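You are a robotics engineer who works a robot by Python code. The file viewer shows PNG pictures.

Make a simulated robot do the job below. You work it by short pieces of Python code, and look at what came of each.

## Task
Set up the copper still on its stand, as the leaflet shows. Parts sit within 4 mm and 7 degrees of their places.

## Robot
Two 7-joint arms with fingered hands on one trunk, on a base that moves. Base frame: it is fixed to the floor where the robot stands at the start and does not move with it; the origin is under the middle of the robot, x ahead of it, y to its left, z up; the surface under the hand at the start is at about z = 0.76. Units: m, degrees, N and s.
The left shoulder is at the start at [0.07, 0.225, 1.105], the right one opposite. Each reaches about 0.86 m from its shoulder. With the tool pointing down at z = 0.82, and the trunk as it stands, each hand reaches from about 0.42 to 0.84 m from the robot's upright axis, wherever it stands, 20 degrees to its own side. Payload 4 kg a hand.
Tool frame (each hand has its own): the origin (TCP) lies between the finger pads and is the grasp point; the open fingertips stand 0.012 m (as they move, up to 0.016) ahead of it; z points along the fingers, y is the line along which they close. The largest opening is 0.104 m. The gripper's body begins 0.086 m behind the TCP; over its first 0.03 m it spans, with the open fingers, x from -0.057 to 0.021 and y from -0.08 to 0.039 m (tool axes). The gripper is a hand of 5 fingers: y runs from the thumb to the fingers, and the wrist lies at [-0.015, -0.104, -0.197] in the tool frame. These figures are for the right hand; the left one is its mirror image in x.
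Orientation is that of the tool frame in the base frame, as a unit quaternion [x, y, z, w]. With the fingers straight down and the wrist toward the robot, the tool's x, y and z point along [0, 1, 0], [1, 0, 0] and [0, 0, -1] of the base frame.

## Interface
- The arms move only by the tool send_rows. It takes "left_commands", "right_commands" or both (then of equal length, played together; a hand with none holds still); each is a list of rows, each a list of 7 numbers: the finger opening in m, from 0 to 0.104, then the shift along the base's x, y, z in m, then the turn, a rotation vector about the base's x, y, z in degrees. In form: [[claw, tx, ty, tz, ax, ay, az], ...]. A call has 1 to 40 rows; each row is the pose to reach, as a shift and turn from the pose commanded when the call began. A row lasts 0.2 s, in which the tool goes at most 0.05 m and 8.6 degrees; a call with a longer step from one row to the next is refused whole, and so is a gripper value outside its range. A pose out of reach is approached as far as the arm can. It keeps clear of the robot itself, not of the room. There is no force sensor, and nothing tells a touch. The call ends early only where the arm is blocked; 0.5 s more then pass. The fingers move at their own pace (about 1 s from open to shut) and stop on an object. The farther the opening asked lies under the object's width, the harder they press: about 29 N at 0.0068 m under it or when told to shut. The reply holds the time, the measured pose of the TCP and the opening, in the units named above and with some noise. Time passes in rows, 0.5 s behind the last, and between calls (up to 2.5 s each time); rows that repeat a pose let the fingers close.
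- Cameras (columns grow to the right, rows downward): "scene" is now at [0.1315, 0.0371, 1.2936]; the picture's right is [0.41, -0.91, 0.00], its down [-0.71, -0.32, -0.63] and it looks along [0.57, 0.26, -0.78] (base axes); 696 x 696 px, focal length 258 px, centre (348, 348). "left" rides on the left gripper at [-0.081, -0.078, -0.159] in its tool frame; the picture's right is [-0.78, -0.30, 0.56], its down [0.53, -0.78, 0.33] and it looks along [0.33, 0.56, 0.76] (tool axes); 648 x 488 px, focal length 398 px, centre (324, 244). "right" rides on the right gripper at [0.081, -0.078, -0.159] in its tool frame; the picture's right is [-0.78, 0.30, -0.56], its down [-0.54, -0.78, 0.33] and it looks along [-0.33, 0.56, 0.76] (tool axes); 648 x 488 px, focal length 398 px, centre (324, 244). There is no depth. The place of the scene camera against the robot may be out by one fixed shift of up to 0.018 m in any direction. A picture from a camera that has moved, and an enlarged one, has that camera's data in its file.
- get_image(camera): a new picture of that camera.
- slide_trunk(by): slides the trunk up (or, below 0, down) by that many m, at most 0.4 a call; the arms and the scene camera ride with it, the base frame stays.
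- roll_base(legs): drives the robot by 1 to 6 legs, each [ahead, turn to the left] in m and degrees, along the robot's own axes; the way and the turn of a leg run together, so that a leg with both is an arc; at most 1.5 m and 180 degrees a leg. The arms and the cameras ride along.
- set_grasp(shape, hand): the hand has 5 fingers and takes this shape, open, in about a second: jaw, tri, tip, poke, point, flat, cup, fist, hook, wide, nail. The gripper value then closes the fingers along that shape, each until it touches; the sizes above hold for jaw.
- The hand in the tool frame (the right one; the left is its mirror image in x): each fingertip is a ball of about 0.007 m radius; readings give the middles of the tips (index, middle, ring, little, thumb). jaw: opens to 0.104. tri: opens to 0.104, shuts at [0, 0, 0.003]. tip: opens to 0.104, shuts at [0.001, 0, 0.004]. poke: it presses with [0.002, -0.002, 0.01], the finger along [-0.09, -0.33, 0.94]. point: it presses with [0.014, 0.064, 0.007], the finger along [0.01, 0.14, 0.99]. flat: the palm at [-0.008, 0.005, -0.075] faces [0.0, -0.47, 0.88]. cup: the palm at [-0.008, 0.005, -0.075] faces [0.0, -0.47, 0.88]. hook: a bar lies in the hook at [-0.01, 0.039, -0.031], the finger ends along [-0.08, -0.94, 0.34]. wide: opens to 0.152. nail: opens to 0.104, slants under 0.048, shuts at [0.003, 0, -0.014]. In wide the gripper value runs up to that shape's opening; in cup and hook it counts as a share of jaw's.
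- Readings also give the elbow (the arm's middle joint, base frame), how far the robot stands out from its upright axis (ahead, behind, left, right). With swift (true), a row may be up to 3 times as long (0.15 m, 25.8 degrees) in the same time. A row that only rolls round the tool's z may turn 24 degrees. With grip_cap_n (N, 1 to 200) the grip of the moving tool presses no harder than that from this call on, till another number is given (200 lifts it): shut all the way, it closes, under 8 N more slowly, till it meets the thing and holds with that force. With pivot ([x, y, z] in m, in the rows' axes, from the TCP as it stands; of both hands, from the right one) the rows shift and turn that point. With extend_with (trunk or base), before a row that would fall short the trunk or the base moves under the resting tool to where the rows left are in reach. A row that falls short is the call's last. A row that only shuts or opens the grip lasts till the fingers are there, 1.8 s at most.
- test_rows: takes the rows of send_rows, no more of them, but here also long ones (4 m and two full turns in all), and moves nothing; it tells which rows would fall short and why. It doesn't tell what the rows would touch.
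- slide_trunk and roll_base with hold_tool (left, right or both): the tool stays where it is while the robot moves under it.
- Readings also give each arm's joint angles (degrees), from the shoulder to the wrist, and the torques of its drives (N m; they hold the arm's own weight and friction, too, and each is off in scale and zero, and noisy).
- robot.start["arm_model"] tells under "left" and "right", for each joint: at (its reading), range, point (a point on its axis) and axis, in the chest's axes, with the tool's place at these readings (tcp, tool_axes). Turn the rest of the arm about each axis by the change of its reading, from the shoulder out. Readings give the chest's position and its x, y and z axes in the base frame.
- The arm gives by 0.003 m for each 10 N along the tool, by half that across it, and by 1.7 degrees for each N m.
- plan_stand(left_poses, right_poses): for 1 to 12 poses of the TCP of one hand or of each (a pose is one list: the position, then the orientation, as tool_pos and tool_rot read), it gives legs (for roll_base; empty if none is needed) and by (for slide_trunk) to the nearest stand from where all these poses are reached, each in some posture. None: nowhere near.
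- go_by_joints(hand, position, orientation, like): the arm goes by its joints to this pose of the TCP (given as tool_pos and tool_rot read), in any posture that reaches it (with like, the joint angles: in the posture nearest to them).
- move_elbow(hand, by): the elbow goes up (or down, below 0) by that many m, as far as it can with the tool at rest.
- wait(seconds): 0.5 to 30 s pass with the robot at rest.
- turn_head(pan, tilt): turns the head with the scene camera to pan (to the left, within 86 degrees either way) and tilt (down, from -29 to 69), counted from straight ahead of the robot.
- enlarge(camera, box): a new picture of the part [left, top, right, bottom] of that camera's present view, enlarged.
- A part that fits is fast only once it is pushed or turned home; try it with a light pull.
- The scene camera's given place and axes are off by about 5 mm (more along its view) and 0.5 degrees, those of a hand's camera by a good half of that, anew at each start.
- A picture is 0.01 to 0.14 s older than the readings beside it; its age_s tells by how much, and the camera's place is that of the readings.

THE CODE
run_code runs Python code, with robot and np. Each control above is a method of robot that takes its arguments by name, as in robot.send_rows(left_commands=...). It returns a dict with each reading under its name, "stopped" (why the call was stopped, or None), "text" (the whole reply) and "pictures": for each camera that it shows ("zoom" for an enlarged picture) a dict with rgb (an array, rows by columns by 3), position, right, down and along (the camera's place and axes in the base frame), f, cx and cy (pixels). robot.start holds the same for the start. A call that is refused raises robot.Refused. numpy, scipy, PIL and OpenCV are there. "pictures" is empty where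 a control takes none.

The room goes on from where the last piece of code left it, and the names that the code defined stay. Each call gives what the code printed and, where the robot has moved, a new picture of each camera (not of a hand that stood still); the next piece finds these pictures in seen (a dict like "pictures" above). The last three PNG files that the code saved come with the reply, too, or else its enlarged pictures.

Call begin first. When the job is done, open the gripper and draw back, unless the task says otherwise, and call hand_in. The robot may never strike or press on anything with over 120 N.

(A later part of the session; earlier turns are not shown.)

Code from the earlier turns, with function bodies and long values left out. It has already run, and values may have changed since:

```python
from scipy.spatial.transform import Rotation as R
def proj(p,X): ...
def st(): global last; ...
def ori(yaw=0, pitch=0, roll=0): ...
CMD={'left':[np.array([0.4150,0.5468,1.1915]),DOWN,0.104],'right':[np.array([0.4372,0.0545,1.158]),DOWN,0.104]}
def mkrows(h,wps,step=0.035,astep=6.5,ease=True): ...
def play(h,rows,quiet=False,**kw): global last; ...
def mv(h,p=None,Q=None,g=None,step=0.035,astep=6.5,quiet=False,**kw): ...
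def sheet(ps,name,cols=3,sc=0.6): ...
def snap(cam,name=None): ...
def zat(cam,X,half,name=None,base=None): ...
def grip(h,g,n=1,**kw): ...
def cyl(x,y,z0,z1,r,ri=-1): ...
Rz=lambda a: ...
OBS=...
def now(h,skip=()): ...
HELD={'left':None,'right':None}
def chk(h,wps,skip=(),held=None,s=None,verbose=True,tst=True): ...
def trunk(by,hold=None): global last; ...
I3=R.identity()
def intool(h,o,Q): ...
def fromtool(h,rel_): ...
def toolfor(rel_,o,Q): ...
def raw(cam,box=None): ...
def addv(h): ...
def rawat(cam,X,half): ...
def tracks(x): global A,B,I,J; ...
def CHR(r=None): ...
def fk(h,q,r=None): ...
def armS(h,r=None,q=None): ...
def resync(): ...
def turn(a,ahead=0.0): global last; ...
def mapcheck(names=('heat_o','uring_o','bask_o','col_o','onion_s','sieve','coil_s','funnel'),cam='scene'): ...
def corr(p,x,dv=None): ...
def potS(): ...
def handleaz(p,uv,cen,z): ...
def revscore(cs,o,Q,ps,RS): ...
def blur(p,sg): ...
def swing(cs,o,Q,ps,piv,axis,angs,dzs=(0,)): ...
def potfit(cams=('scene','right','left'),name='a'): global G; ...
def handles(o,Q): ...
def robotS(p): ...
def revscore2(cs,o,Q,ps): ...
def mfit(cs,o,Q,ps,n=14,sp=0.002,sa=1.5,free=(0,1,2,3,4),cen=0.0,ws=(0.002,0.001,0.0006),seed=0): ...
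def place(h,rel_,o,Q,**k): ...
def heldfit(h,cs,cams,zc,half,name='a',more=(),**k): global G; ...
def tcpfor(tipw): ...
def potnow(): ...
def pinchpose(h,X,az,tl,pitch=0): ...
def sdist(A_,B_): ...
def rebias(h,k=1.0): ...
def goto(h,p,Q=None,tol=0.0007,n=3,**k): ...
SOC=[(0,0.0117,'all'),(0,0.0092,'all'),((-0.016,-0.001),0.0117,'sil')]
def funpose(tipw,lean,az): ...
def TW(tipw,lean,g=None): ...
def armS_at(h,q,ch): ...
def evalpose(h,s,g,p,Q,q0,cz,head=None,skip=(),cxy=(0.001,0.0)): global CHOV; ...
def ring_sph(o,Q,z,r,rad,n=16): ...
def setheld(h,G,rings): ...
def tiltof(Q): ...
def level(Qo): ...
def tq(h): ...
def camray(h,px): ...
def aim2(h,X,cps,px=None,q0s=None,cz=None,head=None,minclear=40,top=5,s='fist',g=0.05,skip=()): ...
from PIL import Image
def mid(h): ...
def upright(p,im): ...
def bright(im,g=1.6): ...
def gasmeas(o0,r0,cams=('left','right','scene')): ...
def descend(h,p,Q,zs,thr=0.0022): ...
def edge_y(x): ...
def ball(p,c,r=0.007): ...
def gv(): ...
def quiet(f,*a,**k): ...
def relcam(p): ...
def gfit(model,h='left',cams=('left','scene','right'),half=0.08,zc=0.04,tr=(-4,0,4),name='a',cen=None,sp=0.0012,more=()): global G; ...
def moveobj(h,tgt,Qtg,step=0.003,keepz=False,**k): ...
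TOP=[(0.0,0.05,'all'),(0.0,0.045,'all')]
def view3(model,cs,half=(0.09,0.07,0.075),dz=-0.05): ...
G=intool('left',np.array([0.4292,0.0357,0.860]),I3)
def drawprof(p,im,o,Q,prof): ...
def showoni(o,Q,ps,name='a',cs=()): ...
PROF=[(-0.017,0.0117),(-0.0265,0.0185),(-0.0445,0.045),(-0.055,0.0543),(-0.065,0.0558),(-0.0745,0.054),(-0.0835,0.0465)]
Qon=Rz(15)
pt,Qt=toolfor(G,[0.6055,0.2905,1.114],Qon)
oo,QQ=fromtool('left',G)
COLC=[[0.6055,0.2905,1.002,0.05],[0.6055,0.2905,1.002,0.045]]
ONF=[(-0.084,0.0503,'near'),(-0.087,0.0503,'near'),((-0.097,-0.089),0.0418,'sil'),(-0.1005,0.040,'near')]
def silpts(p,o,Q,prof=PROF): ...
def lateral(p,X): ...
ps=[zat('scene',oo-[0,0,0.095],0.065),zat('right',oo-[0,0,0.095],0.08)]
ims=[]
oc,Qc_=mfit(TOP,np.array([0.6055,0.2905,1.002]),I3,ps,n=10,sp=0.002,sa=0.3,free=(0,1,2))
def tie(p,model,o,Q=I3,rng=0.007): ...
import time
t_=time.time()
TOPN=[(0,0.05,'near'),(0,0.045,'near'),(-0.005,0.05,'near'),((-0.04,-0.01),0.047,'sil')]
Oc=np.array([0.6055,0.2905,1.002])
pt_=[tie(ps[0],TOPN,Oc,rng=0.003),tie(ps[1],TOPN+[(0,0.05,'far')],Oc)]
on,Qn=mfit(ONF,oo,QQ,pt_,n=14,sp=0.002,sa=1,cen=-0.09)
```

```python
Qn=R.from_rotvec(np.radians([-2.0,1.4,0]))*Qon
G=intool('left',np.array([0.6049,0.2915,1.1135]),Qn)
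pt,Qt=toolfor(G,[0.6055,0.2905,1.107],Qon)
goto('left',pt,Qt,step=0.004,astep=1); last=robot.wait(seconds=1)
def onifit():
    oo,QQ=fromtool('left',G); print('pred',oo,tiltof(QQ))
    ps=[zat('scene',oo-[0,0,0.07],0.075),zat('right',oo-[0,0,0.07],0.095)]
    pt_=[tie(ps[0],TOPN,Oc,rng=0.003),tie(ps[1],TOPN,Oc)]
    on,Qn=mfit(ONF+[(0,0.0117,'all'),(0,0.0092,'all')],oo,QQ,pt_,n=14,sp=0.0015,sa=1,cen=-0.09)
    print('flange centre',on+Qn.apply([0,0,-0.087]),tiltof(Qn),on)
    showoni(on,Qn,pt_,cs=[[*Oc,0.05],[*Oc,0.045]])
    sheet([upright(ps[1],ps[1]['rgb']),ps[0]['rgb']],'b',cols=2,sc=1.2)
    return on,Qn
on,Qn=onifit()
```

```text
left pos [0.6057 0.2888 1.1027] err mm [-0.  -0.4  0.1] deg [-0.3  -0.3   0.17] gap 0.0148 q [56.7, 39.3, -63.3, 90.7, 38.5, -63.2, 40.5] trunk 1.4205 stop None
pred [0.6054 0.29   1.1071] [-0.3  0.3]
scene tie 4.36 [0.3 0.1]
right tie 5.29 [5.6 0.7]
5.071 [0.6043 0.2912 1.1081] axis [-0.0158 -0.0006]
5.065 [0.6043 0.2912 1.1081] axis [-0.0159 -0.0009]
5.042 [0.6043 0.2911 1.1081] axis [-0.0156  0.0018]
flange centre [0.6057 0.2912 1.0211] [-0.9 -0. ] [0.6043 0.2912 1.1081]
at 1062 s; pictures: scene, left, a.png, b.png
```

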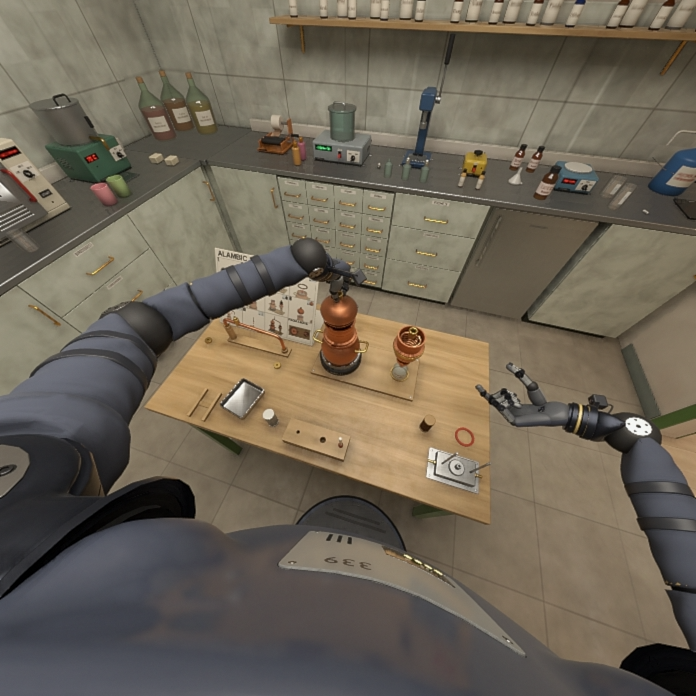

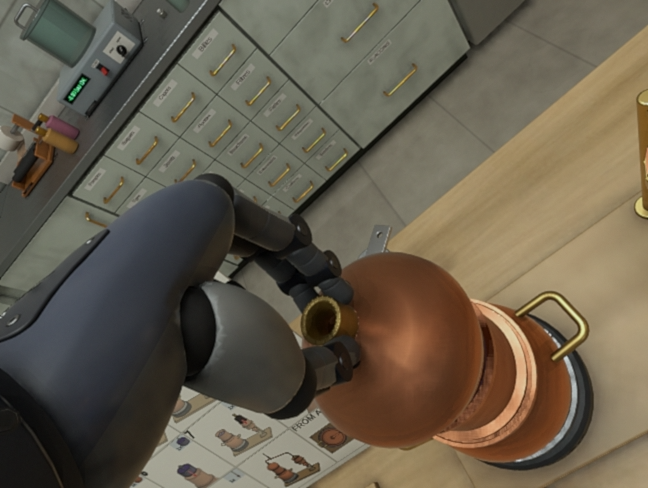

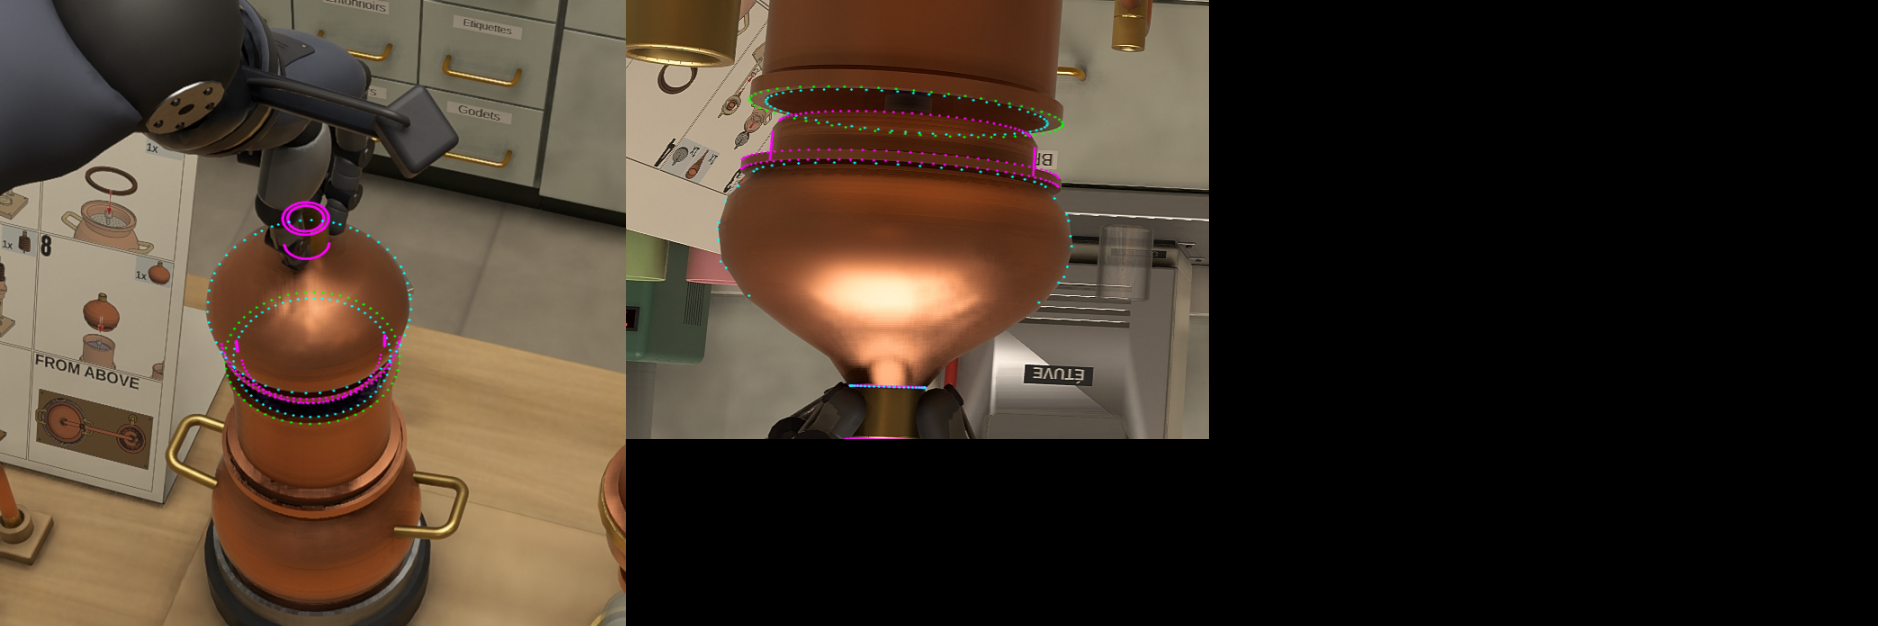

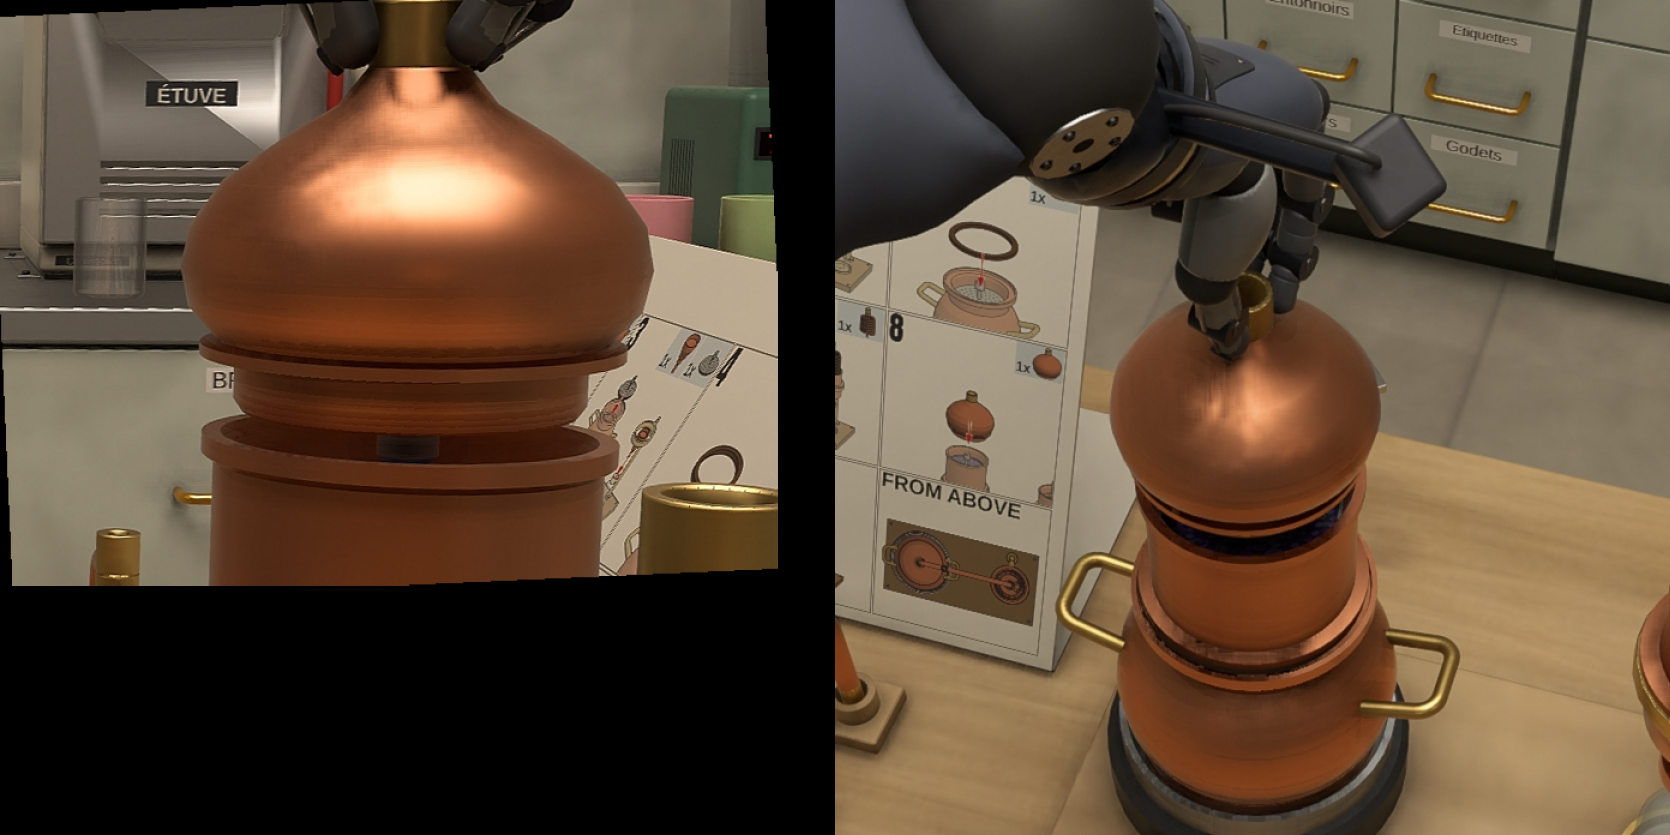

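```python
G=intool('left',on,R.from_rotvec(np.radians([0,-0.6,0]))*Qon)
pb,Qt=toolfor(G,[0.6051,0.2905,1.089],Qon); print(pb,CMD['left'][0])
descend('left',pb,Qt,[0.016,0.012,0.008,0.004],thr=0.003); st()
on,Qn=onifit()
```

```text
[0.6064 0.2879 1.0836] [0.6057 0.2892 1.1026]
dz 0.016 err [-0.2  0.2 -0. ] tq [17.2  3.4  9.8  3.1 -0.7  0.9  0. ] mid [0.6046 0.2844 1.0961]
dz 0.012 err [-0.6 -0.  -0.3] tq [16.8  3.4  9.7  2.9 -0.7  1.1  0. ] mid [0.6042 0.2842 1.0918]
dz 0.008 err [ 0.5 -0.6 -0.1] tq [17.   3.2  9.6  2.8 -0.6  1.1  0. ] mid [0.6053 0.2836 1.088 ]
dz 0.004 err [-1.2 -0.1 -0.9] tq [16.9  3.4  9.7  3.  -0.6  1.1  0. ] mid [0.6036 0.2841 1.0832]
pred [0.604  0.2901 1.0925] [-0.   0.2]
scene tie 4.23 [-0.  -0.2]
right tie 5.45 [ 5.6 -0.2]
5.699 [0.6041 0.2897 1.0926] axis [-0.0142  0.012 ]
5.63 [0.6041 0.2898 1.0926] axis [-0.0095  0.0132]
5.55 [0.6047 0.2921 1.0926] axis [-0.0041  0.0106]
flange centre [0.6053 0.2887 1.0056] [-0.8  0.7] [0.6041 0.2897 1.0926]
at 1065 s; pictures: scene, left, a.png, b.png
```

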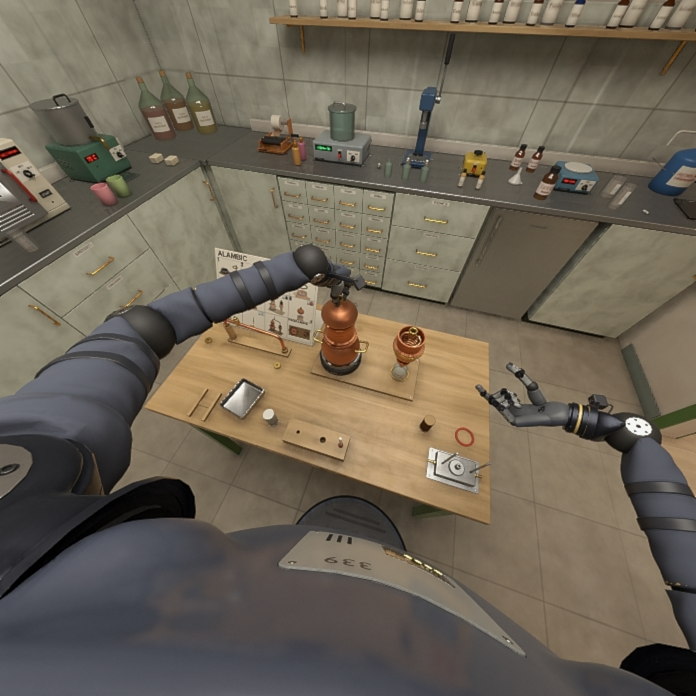

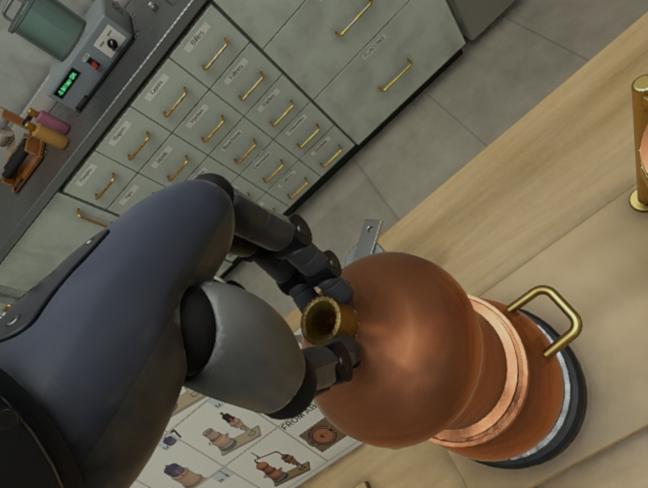

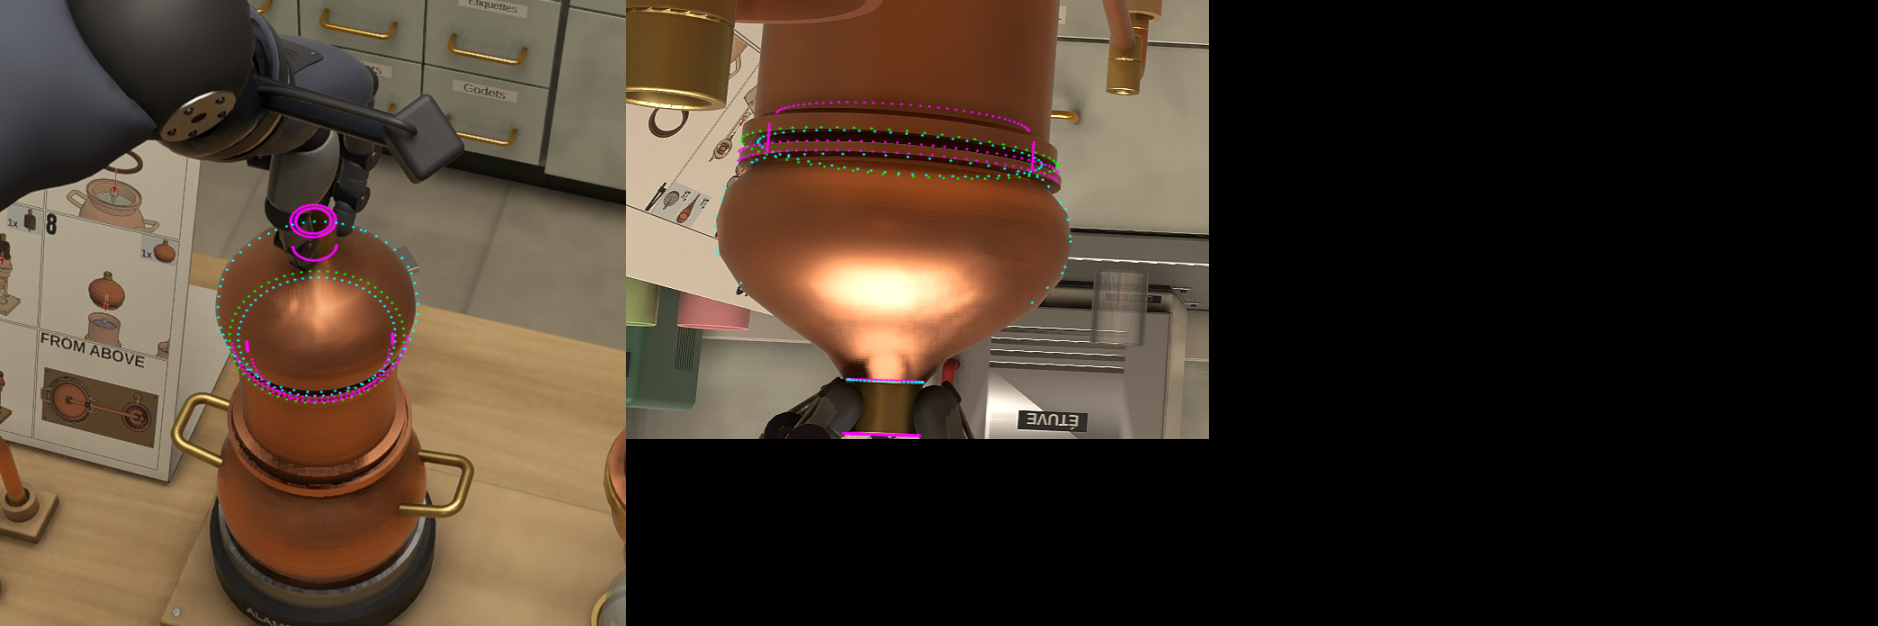

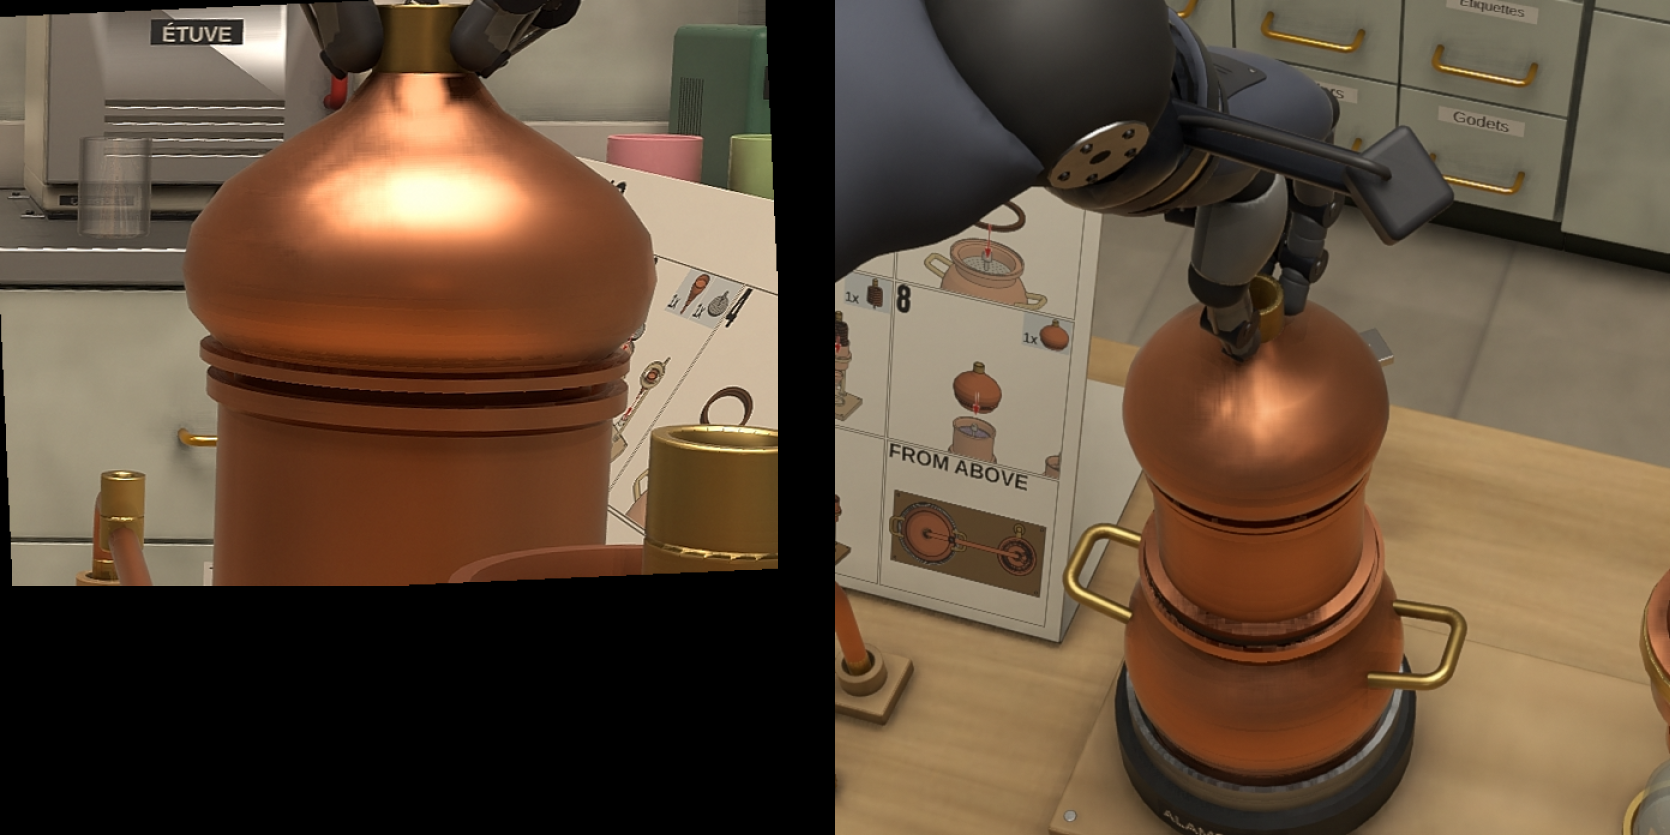

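```python
pb2=pb+[0.0003,0.0009,0]
descend('left',pb2,Qt,[0.003,0.001,-0.001,-0.003],thr=0.0015); st()
on,Qn=onifit()
```

```text
dz 0.003 err [-0.5 -0.7 -0.8] tq [16.5  3.3  9.5  2.9 -0.7  1.1  0. ] mid [0.6046 0.2844 1.0823]
dz 0.001 err [ 0.3  0.3 -1.3] tq [16.4  4.7  9.6  3.2 -0.7  0.9  0.1] mid [0.6054 0.2854 1.0798]
dz -0.001 err [ 1.5 -0.2  0.1] tq [16.   3.3  9.1  2.6 -0.5  1.  -0. ] mid [0.6061 0.2853 1.0795]
dz -0.003 err [ 1.2 -0.5  1.9] tq [13.5  3.5  7.3  2.3 -0.2  0.6  0. ] mid [0.6058 0.285  1.0793]
pred [0.6065 0.2909 1.0878] [-0.1  0.3]
scene tie 4.04 [-0.4  1.2]
right tie 4.2 [6.  2.6]
4.257 [0.6044 0.2911 1.0854] axis [0.0067 0.0279]
3.567 [0.6071 0.2909 1.0869] axis [-0.0166 -0.019 ]
3.555 [0.6051 0.2908 1.0896] axis [-0.0024 -0.0111]
flange centre [0.6038 0.2886 0.9984] [0.4 1.6] [0.6044 0.2911 1.0854]
at 1067 s; pictures: scene, left, a.png, b.png
```

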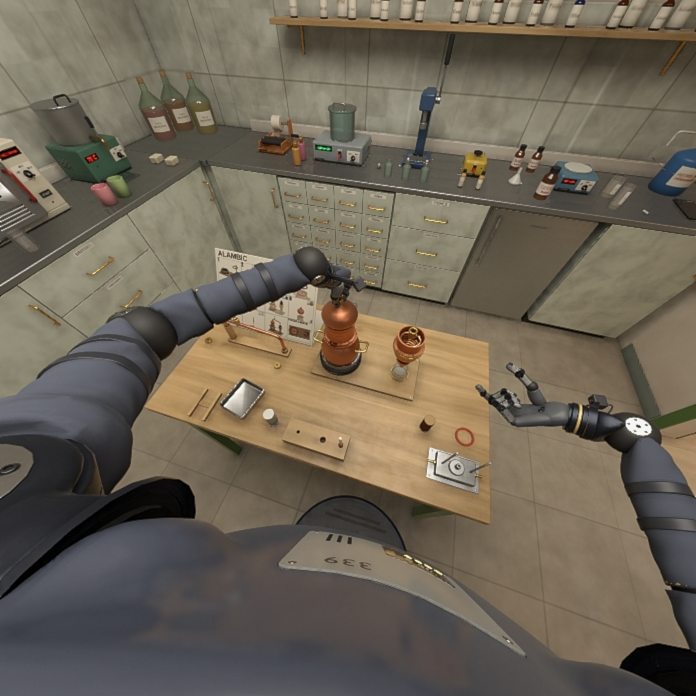

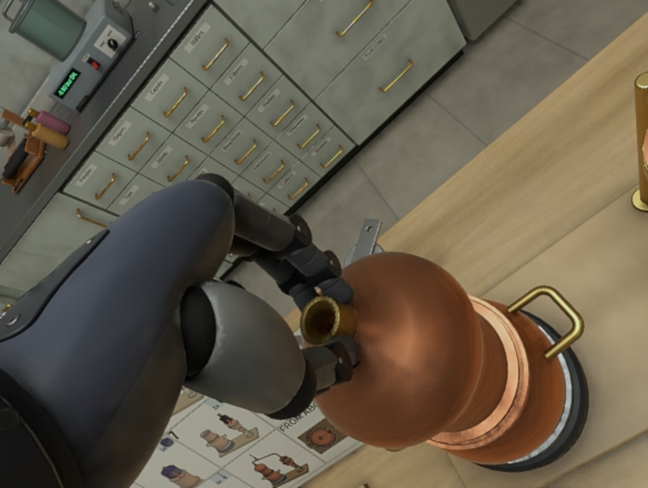

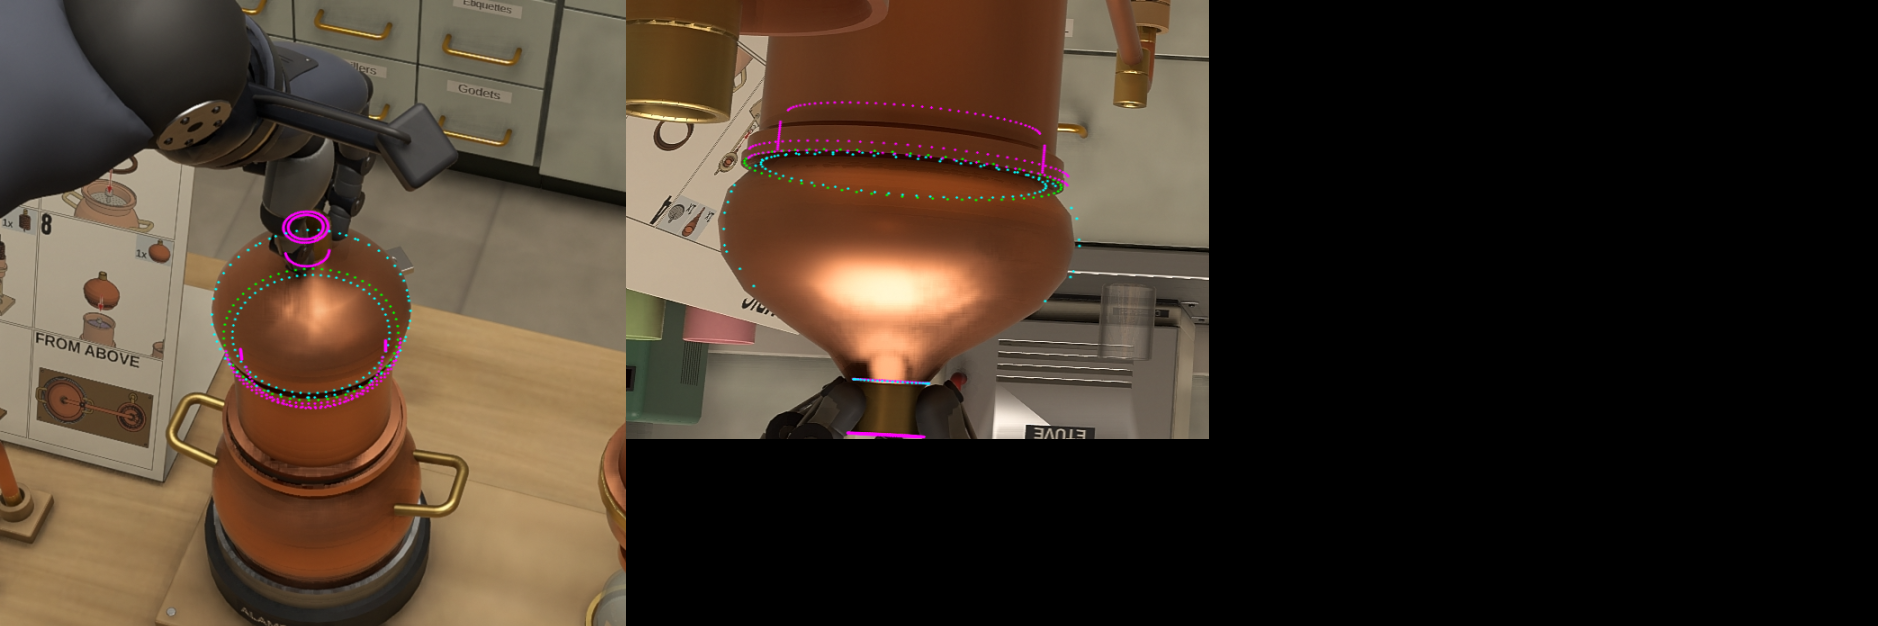

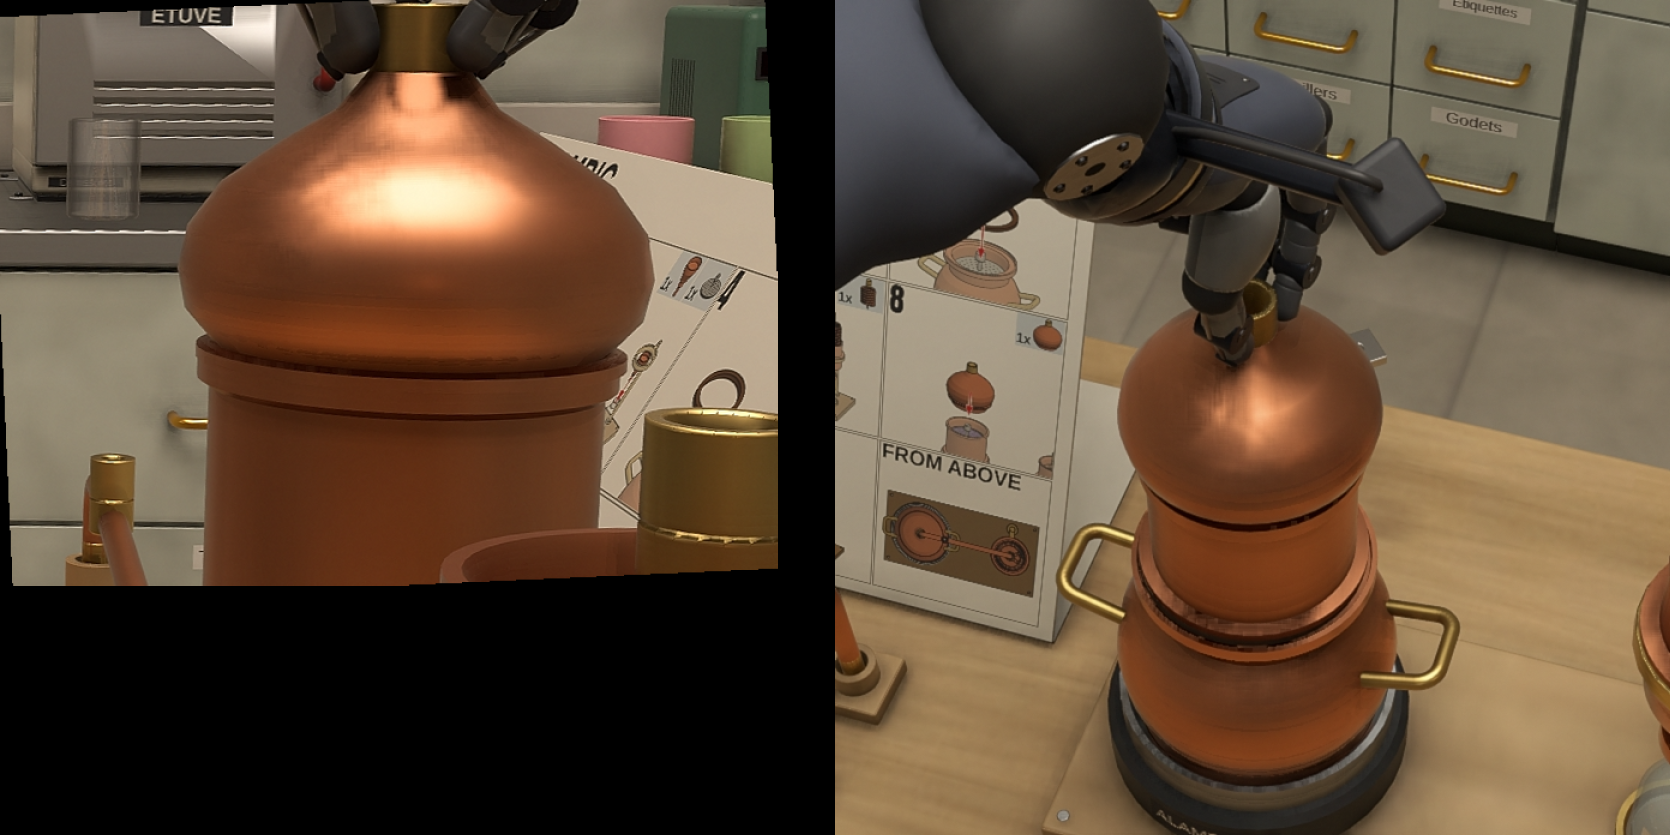

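```python
mv('left',pb2+[0,0,-0.0018],Qt,step=0.002); print(tq('left'))
grip('left',0.02,n=1,grip_cap_n=3)
grip('left',0.03,n=2); grip('left',0.042,n=2); st()
mv('left',pb2+[0,0,0.05],Qt,step=0.012); st()
HELD['left']=None
OBS['onion']=[cyl(0.6055,0.2905,1.0,1.045,0.056),cyl(0.6055,0.2905,1.04,1.055,0.044),cyl(0.6055,0.2905,1.05,1.064,0.03),cyl(0.6055,0.2905,1.06,1.072,0.018),cyl(0.6055,0.2905,1.06,1.089,0.0117)]
X=np.array([0.6055,0.2905,1.0885])
ps=[zat(c,X-[0,0,0.03],hf) for c,hf in (('left',0.08),('scene',0.07),('right',0.09))]
for p in ps[:2]:
    o1,_=quiet(mfit,SOC,X,I3,[p],6,0.001,0.5,(0,1)); print(p['cam'],o1)
o,Q=mfit(SOC,X,I3,ps[:2],n=6,sp=0.001,sa=0.5,free=(0,1,2))
showoni(o,Q,ps)
```

```text
left pos [0.607  0.2886 1.0824] err mm [ 0.3 -0.2  0.6] deg [-0.32 -0.11 -0.16] gap 0.0151 q [55.1, 38.3, -63.6, 88.6, 37.4, -61.1, 40.4] trunk 1.4194 stop None
[13.73  4.05  7.13  2.85 -0.15  0.31  0.05]
left pos [0.6065 0.2903 1.1321] err mm [-0.2  1.5 -1.5] deg [ 0.08 -0.03 -0.15] gap 0.043 q [59.8, 39.7, -62.7, 92.0, 41.6, -66.5, 39.7] trunk 1.4196 stop None
left [0.6058 0.29   1.0885]
scene [0.6052 0.29   1.0885]
5.769 [0.6064 0.2906 1.0872] axis [0. 0.]
5.768 [0.6064 0.2906 1.0872] axis [0. 0.]
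5.767 [0.6064 0.2906 1.0872] axis [0. 0.]
at 1073 s; pictures: scene, left, a.png
```

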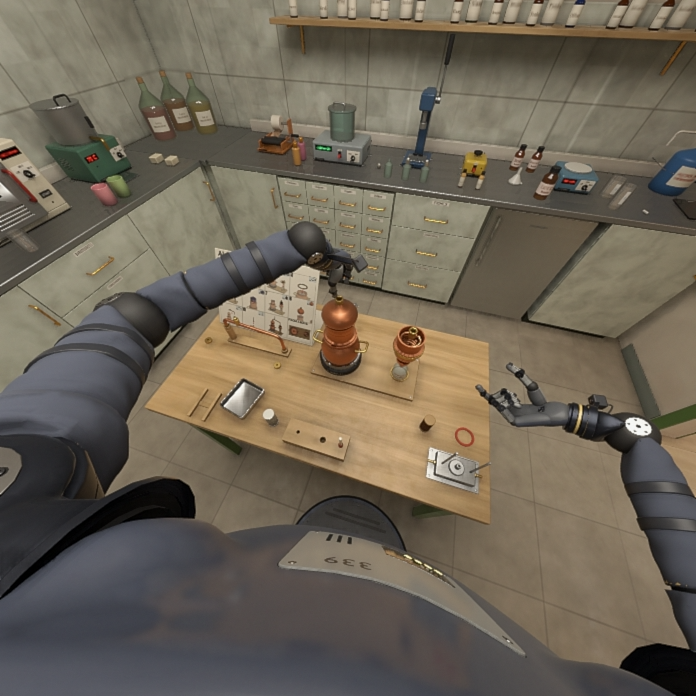

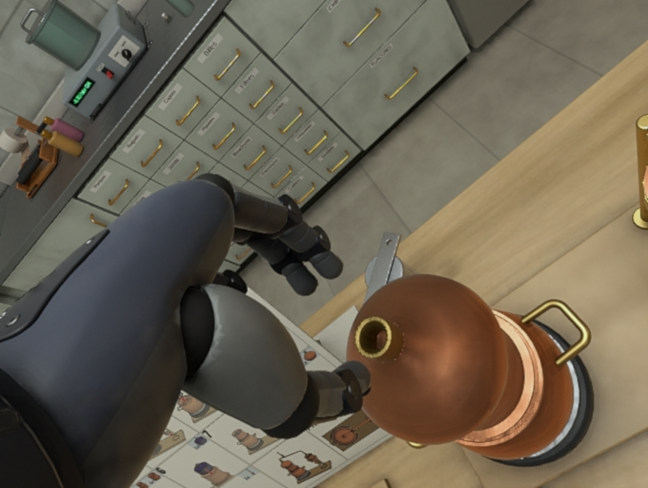

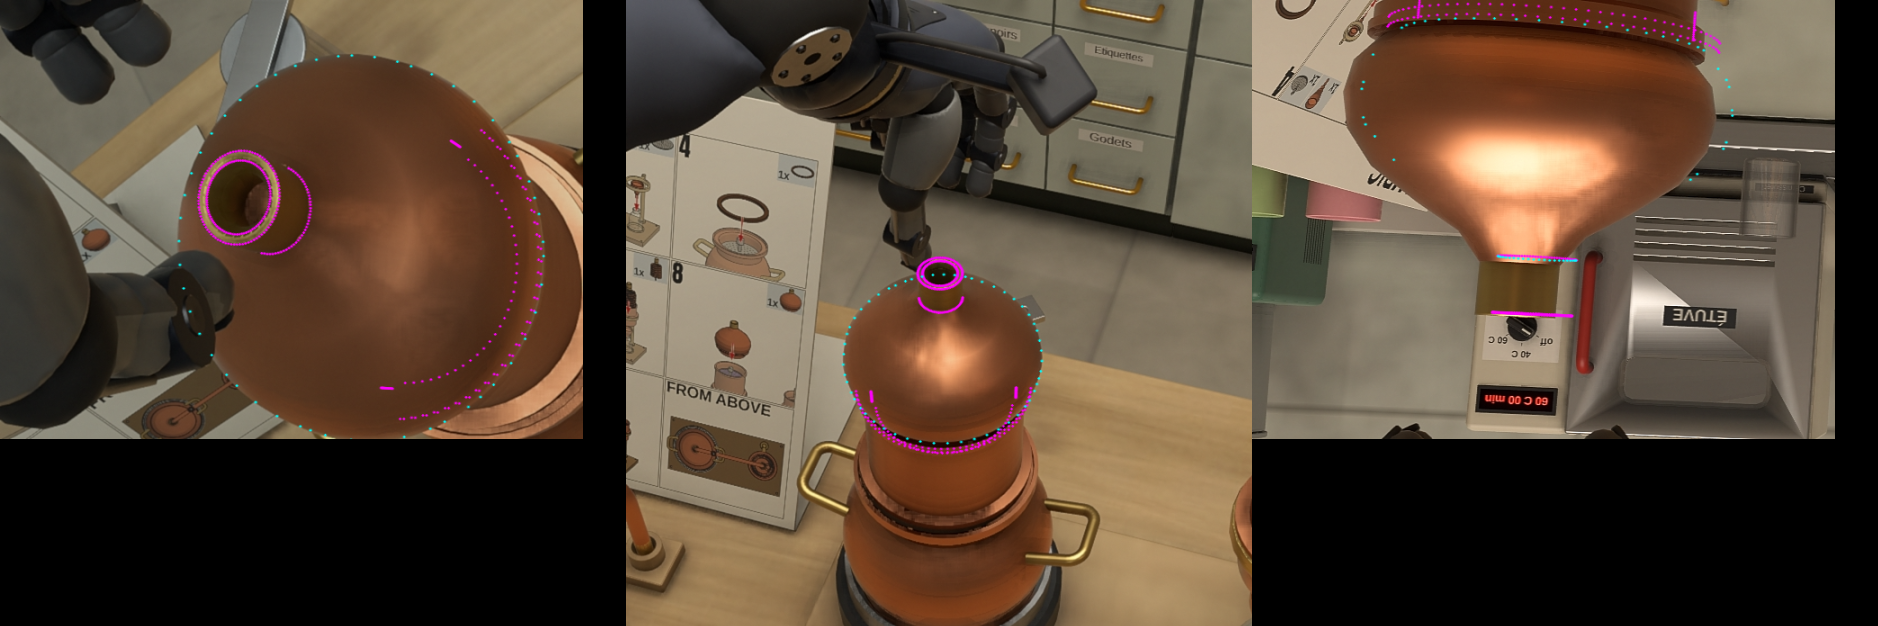

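```python
print(OBS['pipe']); print(OBS['prack']); print(OBS['leaflet'])
q0=np.array(last['left_joint angles'])
for cz in (1.42,1.36,1.30):
  for roll in (0,-12,12):
    for p in ([0.533,0.625,0.875],[0.533,0.625,0.99],[0.618,0.19,1.11],[0.618,0.19,1.17]):
        q,err,mg,chd,ca,el=evalpose('left','tri',0.04,np.array(p),ori(7.35,0,roll),q0,cz,skip=('pipe',))
        print(cz,roll,p,np.round(q).astype(int),round(err,4),round(mg),chd[:1],ca[:1])
a=zat('scene',[0.533,0.617,0.84],0.15); sheet([a],'a',cols=1,sc=1.5)
```

```text
[('cap', array([0.5185, 0.7285, 0.84  ]), array([0.5185, 0.7285, 0.875 ]), 0.006), ('cap', array([0.5185, 0.7285, 0.88  ]), array([0.5474, 0.5041, 0.845 ]), 0.006), ('cap', array([0.5474, 0.5041, 0.78  ]), array([0.5474, 0.5041, 0.845 ]), 0.006), ('cyl', 0.5264, 0.6674, 0.86, 0.905, 0.009, -1)]
[('cyl', 0.5185, 0.7285, 0.761, 0.846, 0.013, -1), ('cyl', 0.5474, 0.5041, 0.761, 0.786, 0.013, -1), ('box', array([0.533, 0.616, 0.765]), array([0.02 , 0.135, 0.005]), Rotation.from_matrix(array([[ 0.9918, -0.1279,  0.    ],
                            [ 0.1279,  0.9918,  0.    ],
                            [ 0.    ,  0.    ,  1.    ]])))]
[('box', array([0.662 , 0.646 , 0.8965]), array([0.1512, 0.215 , 0.003 ]), Rotation.from_matrix(array([[ 0.4895, -0.1262, -0.8628],
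                            [ 0.0595,  0.992 , -0.1113],
                            [ 0.8699,  0.0031,  0.4931]])))]
1.42 0 [0.533, 0.625, 0.875] [ 51  29 -34   2  96 -33 -66] 0.0245 0 [(65, 'leaflet')] [(221, 'prack')]
1.42 0 [0.533, 0.625, 0.99] [ 46  52 -51  47  82 -39 -20] 0.0 45 [(122, 'leaflet')] [(299, 'leaflet')]
1.42 0 [0.618, 0.19, 1.11] [ 63  26 -71  87  35 -73  57] 0.0 42 [(66, 'onion')] [(204, 'onion')]
1.42 0 [0.618, 0.19, 1.17] [ 72  28 -74  89  43 -77  58] 0.0 38 [(108, 'onion')] [(254, 'onion')]
1.42 -12 [0.533, 0.625, 0.875] [ 43  35 -35  17 101 -41 -56] 0.0522 15 [(62, 'prack')] [(221, 'prack')]
1.42 -12 [0.533, 0.625, 0.99] [ 48  45 -35  29  91 -50 -39] 0.0 27 [(121, 'leaflet')] [(295, 'leaflet')]
1.42 -12 [0.618, 0.19, 1.11] [ 58  30 -64  88  40 -65  56] 0.0 50 [(55, 'onion')] [(188, 'onion')]
1.42 -12 [0.618, 0.19, 1.17] [ 66  32 -66  91  46 -70  57] 0.0 45 [(107, 'onion')] [(242, 'onion')]
1.42 12 [0.533, 0.625, 0.875] [ 45  35 -54  21  81 -22 -34] 0.0001 19 [(64, 'leaflet')] [(227, 'prack')]
1.42 12 [0.533, 0.625, 0.99] [ 47  55 -60  57  60 -35   1] 0.0 55 [(121, 'leaflet')] [(273, 'onion')]
1.42 12 [0.618, 0.19, 1.11] [ 68  21 -78  84  32 -81  57] 0.0 34 [(67, 'onion')] [(214, 'onion')]
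1.42 12 [0.618, 0.19, 1.17] [ 77  23 -82  87  41 -84  58] 0.0 31 [(109, 'onion')] [(262, 'onion')]
1.36 0 [0.533, 0.625, 0.875] [ 45  43 -45  32  86 -36 -35] 0.0 30 [(65, 'leaflet')] [(212, 'prack')]
1.36 0 [0.533, 0.625, 0.99] [ 49  58 -52  57  79 -44 -12] 0.0 55 [(122, 'leaflet')] [(299, 'leaflet')]
1.36 0 [0.618, 0.19, 1.11] [ 72  28 -74  89  43 -77  58] 0.0 38 [(66, 'onion')] [(201, 'onion')]
1.36 0 [0.618, 0.19, 1.17] [ 82  28 -77  90  51 -79  59] 0.0 36 [(108, 'onion')] [(251, 'onion')]
1.36 -12 [0.533, 0.625, 0.875] [ 56  34 -29   2  93 -48 -61] 0.016 0 [(62, 'prack')] [(201, 'prack')]
1.36 -12 [0.533, 0.625, 0.99] [ 48  53 -40  43  90 -52 -27] 0.0 41 [(121, 'leaflet')] [(295, 'leaflet')]
1.36 -12 [0.618, 0.19, 1.11] [ 66  32 -66  91  46 -70  57] 0.0 45 [(55, 'onion')] [(188, 'onion')]
1.36 -12 [0.618, 0.19, 1.17] [ 75  33 -68  92  53 -73  58] 0.0 42 [(107, 'onion')] [(240, 'onion')]
1.36 12 [0.533, 0.625, 0.875] [ 45  48 -61  46  64 -28  -5] 0.0 44 [(64, 'leaflet')] [(227, 'prack')]
1.36 12 [0.533, 0.625, 0.99] [ 50  60 -58  66  60 -42   4] 0.0 64 [(121, 'leaflet')] [(273, 'onion')]
1.36 12 [0.618, 0.19, 1.11] [ 77  23 -82  87  41 -84  58] 0.0 31 [(67, 'onion')] [(210, 'onion')]
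1.36 12 [0.618, 0.19, 1.17] [ 87  23 -85  87  50 -85  59] 0.0 30 [(109, 'onion')] [(259, 'onion')]
1.3 0 [0.533, 0.625, 0.875] [ 46  52 -51  48  82 -39 -20] 0.0 46 [(65, 'leaflet')] [(212, 'prack')]
1.3 0 [0.533, 0.625, 0.99] [ 53  62 -52  63  78 -50  -8] 0.0 61 [(122, 'leaflet')] [(299, 'leaflet')]
1.3 0 [0.618, 0.19, 1.11] [ 82  28 -77  90  51 -79  59] 0.0 36 [(66, 'onion')] [(199, 'onion')]
1.3 0 [0.618, 0.19, 1.17] [ 91  28 -80  89  59 -81  59] 0.0 34 [(108, 'onion')] [(248, 'onion')]
1.3 -12 [0.533, 0.625, 0.875] [ 48  45 -36  31  91 -50 -38] 0.0 29 [(62, 'prack')] [(195, 'prack')]
1.3 -12 [0.533, 0.625, 0.99] [ 52  58 -42  51  90 -56 -20] 0.0 49 [(121, 'leaflet')] [(295, 'leaflet')]
1.3 -12 [0.618, 0.19, 1.11] [ 75  33 -68  92  53 -73  58] 0.0 42 [(55, 'onion')] [(186, 'onion')]
1.3 -12 [0.618, 0.19, 1.17] [ 84  33 -71  91  61 -76  59] 0.0 39 [(107, 'onion')] [(236, 'onion')]
1.3 12 [0.533, 0.625, 0.875] [ 47  55 -60  58  60 -35   2] 0.0 56 [(64, 'leaflet')] [(227, 'prack')]
1.3 12 [0.533, 0.625, 0.99] [ 55  63 -57  71  61 -49   4] 0.0 66 [(121, 'leaflet')] [(273, 'onion')]
1.3 12 [0.618, 0.19, 1.11] [ 87  23 -85  87  50 -85  59] 0.0 30 [(67, 'onion')] [(208, 'onion')]
1.3 12 [0.618, 0.19, 1.17] [ 97  23 -88  86  58 -86  58] 0.0 29 [(109, 'onion')] [(257, 'onion')]
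at 1073 s; pictures: a.png
```

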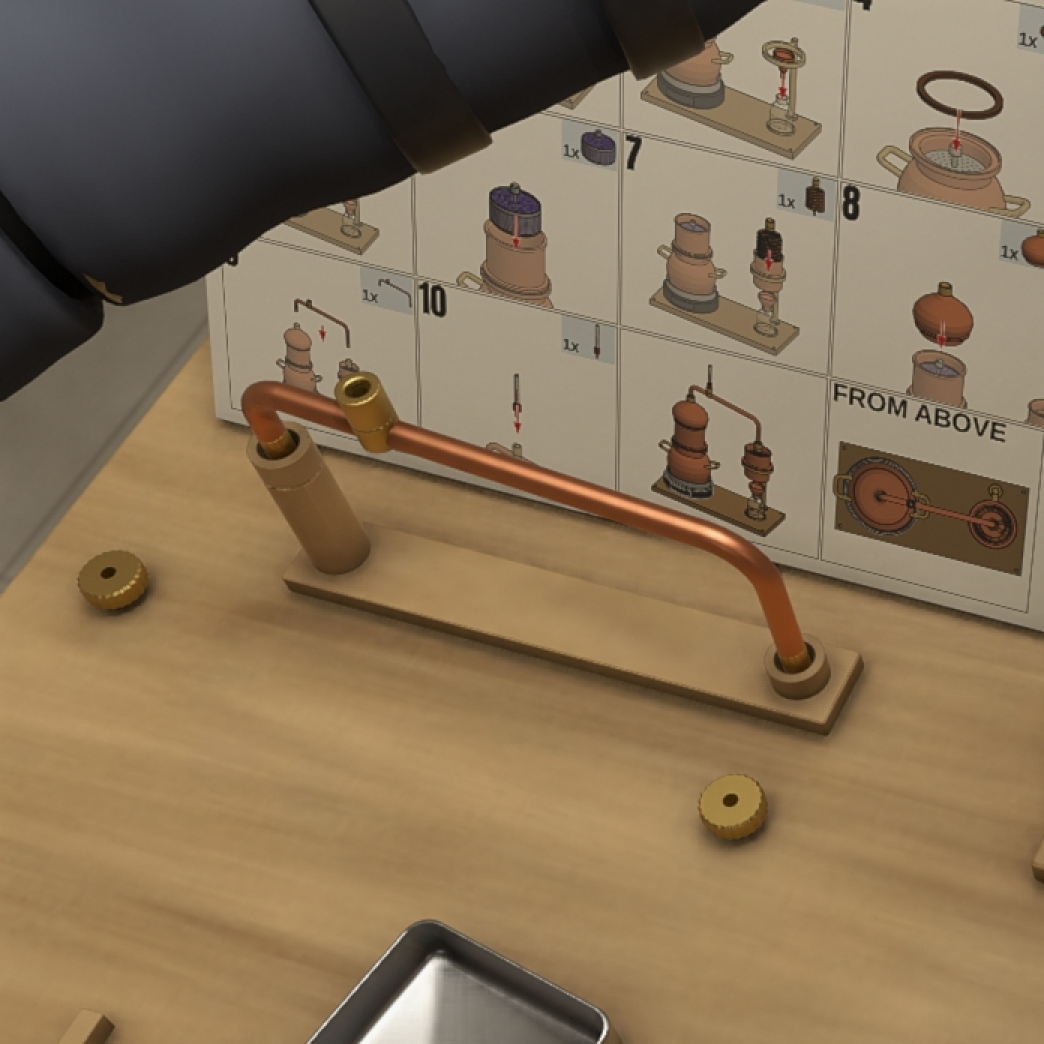

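```python
Qp=ori(7.35,0,11)
wp=[([0.59,0.31,1.16],ori(3,1,2),0.045),([0.53,0.58,1.08],Qp,0.045)]
chk('left',wp)
play('left',mkrows('left',wp)); now('left'); now('right')
trunk(-0.06); now('left'); now('right')
PP=[]
def pipeviews():
    ps=[zat('left',[0.533,0.617,0.85],0.2)]
    return ps
p=snap('left'); PP.append(p)
a=zat('scene',[0.533,0.617,0.84],0.15); PP.append(a)
sheet([a,p],'a',cols=2,sc=1.2)
```

```text
[0.59 0.31 1.16] hand [(49, 'onion'), (128, 'basket'), (134, 'col')] arm [(228, 'onion')] held [] ik 0.0 [ 62  43 -61  96  45 -72  41]
[0.53 0.58 1.08] hand [(59, 'onion'), (130, 'col'), (135, 'basket')] arm [(241, 'onion')] held [] ik 0.0 [ 52  63 -61  78  55 -47  15]
every row is in reach
left pos [0.5295 0.5806 1.0794] err mm [-0.5  0.6 -0.6] deg [-0.19  0.02 -0.1 ] gap 0.0448 q [50.7, 62.7, -58.5, 77.3, 55.2, -47.7, 14.0] trunk 1.42 stop None
left hand [(171, 'leaflet'), (180, 'pipe'), (219, 'onion'), (243, 'col')] arm [(297, 'onion'), (332, 'col')] elbow [0.1232, 0.5371, 1.3241]
right hand [(139, 'fixture'), (188, 'cup'), (197, 'coil'), (198, 'uring')] arm [(216, 'fixture'), (341, 'table')] elbow [0.16, -0.4159, 1.1688]
left pos [0.5304 0.5812 1.0183] err mm [ 0.4  1.2 -1.7] deg [-0.19  0.02 -0.1 ] gap 0.0448 q [52.5, 63.2, -61.2, 77.6, 55.8, -47.1, 14.9] trunk 1.3596 stop None
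right pos [ 0.5179 -0.138   1.0326] err mm [0.4 0.  0.1] deg [-0.07 -0.02 -0.1 ] gap 0.0714 q [0.3, 40.4, -5.5, 93.1, 108.5, -68.7, 125.4] trunk 1.3596 stop None
left hand [(125, 'pipe'), (140, 'leaflet'), (177, 'onion'), (206, 'prack')] arm [(260, 'onion'), (291, 'col')] elbow [0.1227, 0.5371, 1.2689]
right hand [(88, 'fixture'), (153, 'brown'), (175, 'uring'), (177, 'cup')] arm [(168, 'fixture'), (283, 'table')] elbow [0.1629, -0.4177, 1.1072]
at 1079 s; pictures: scene, right, left, a.png
```

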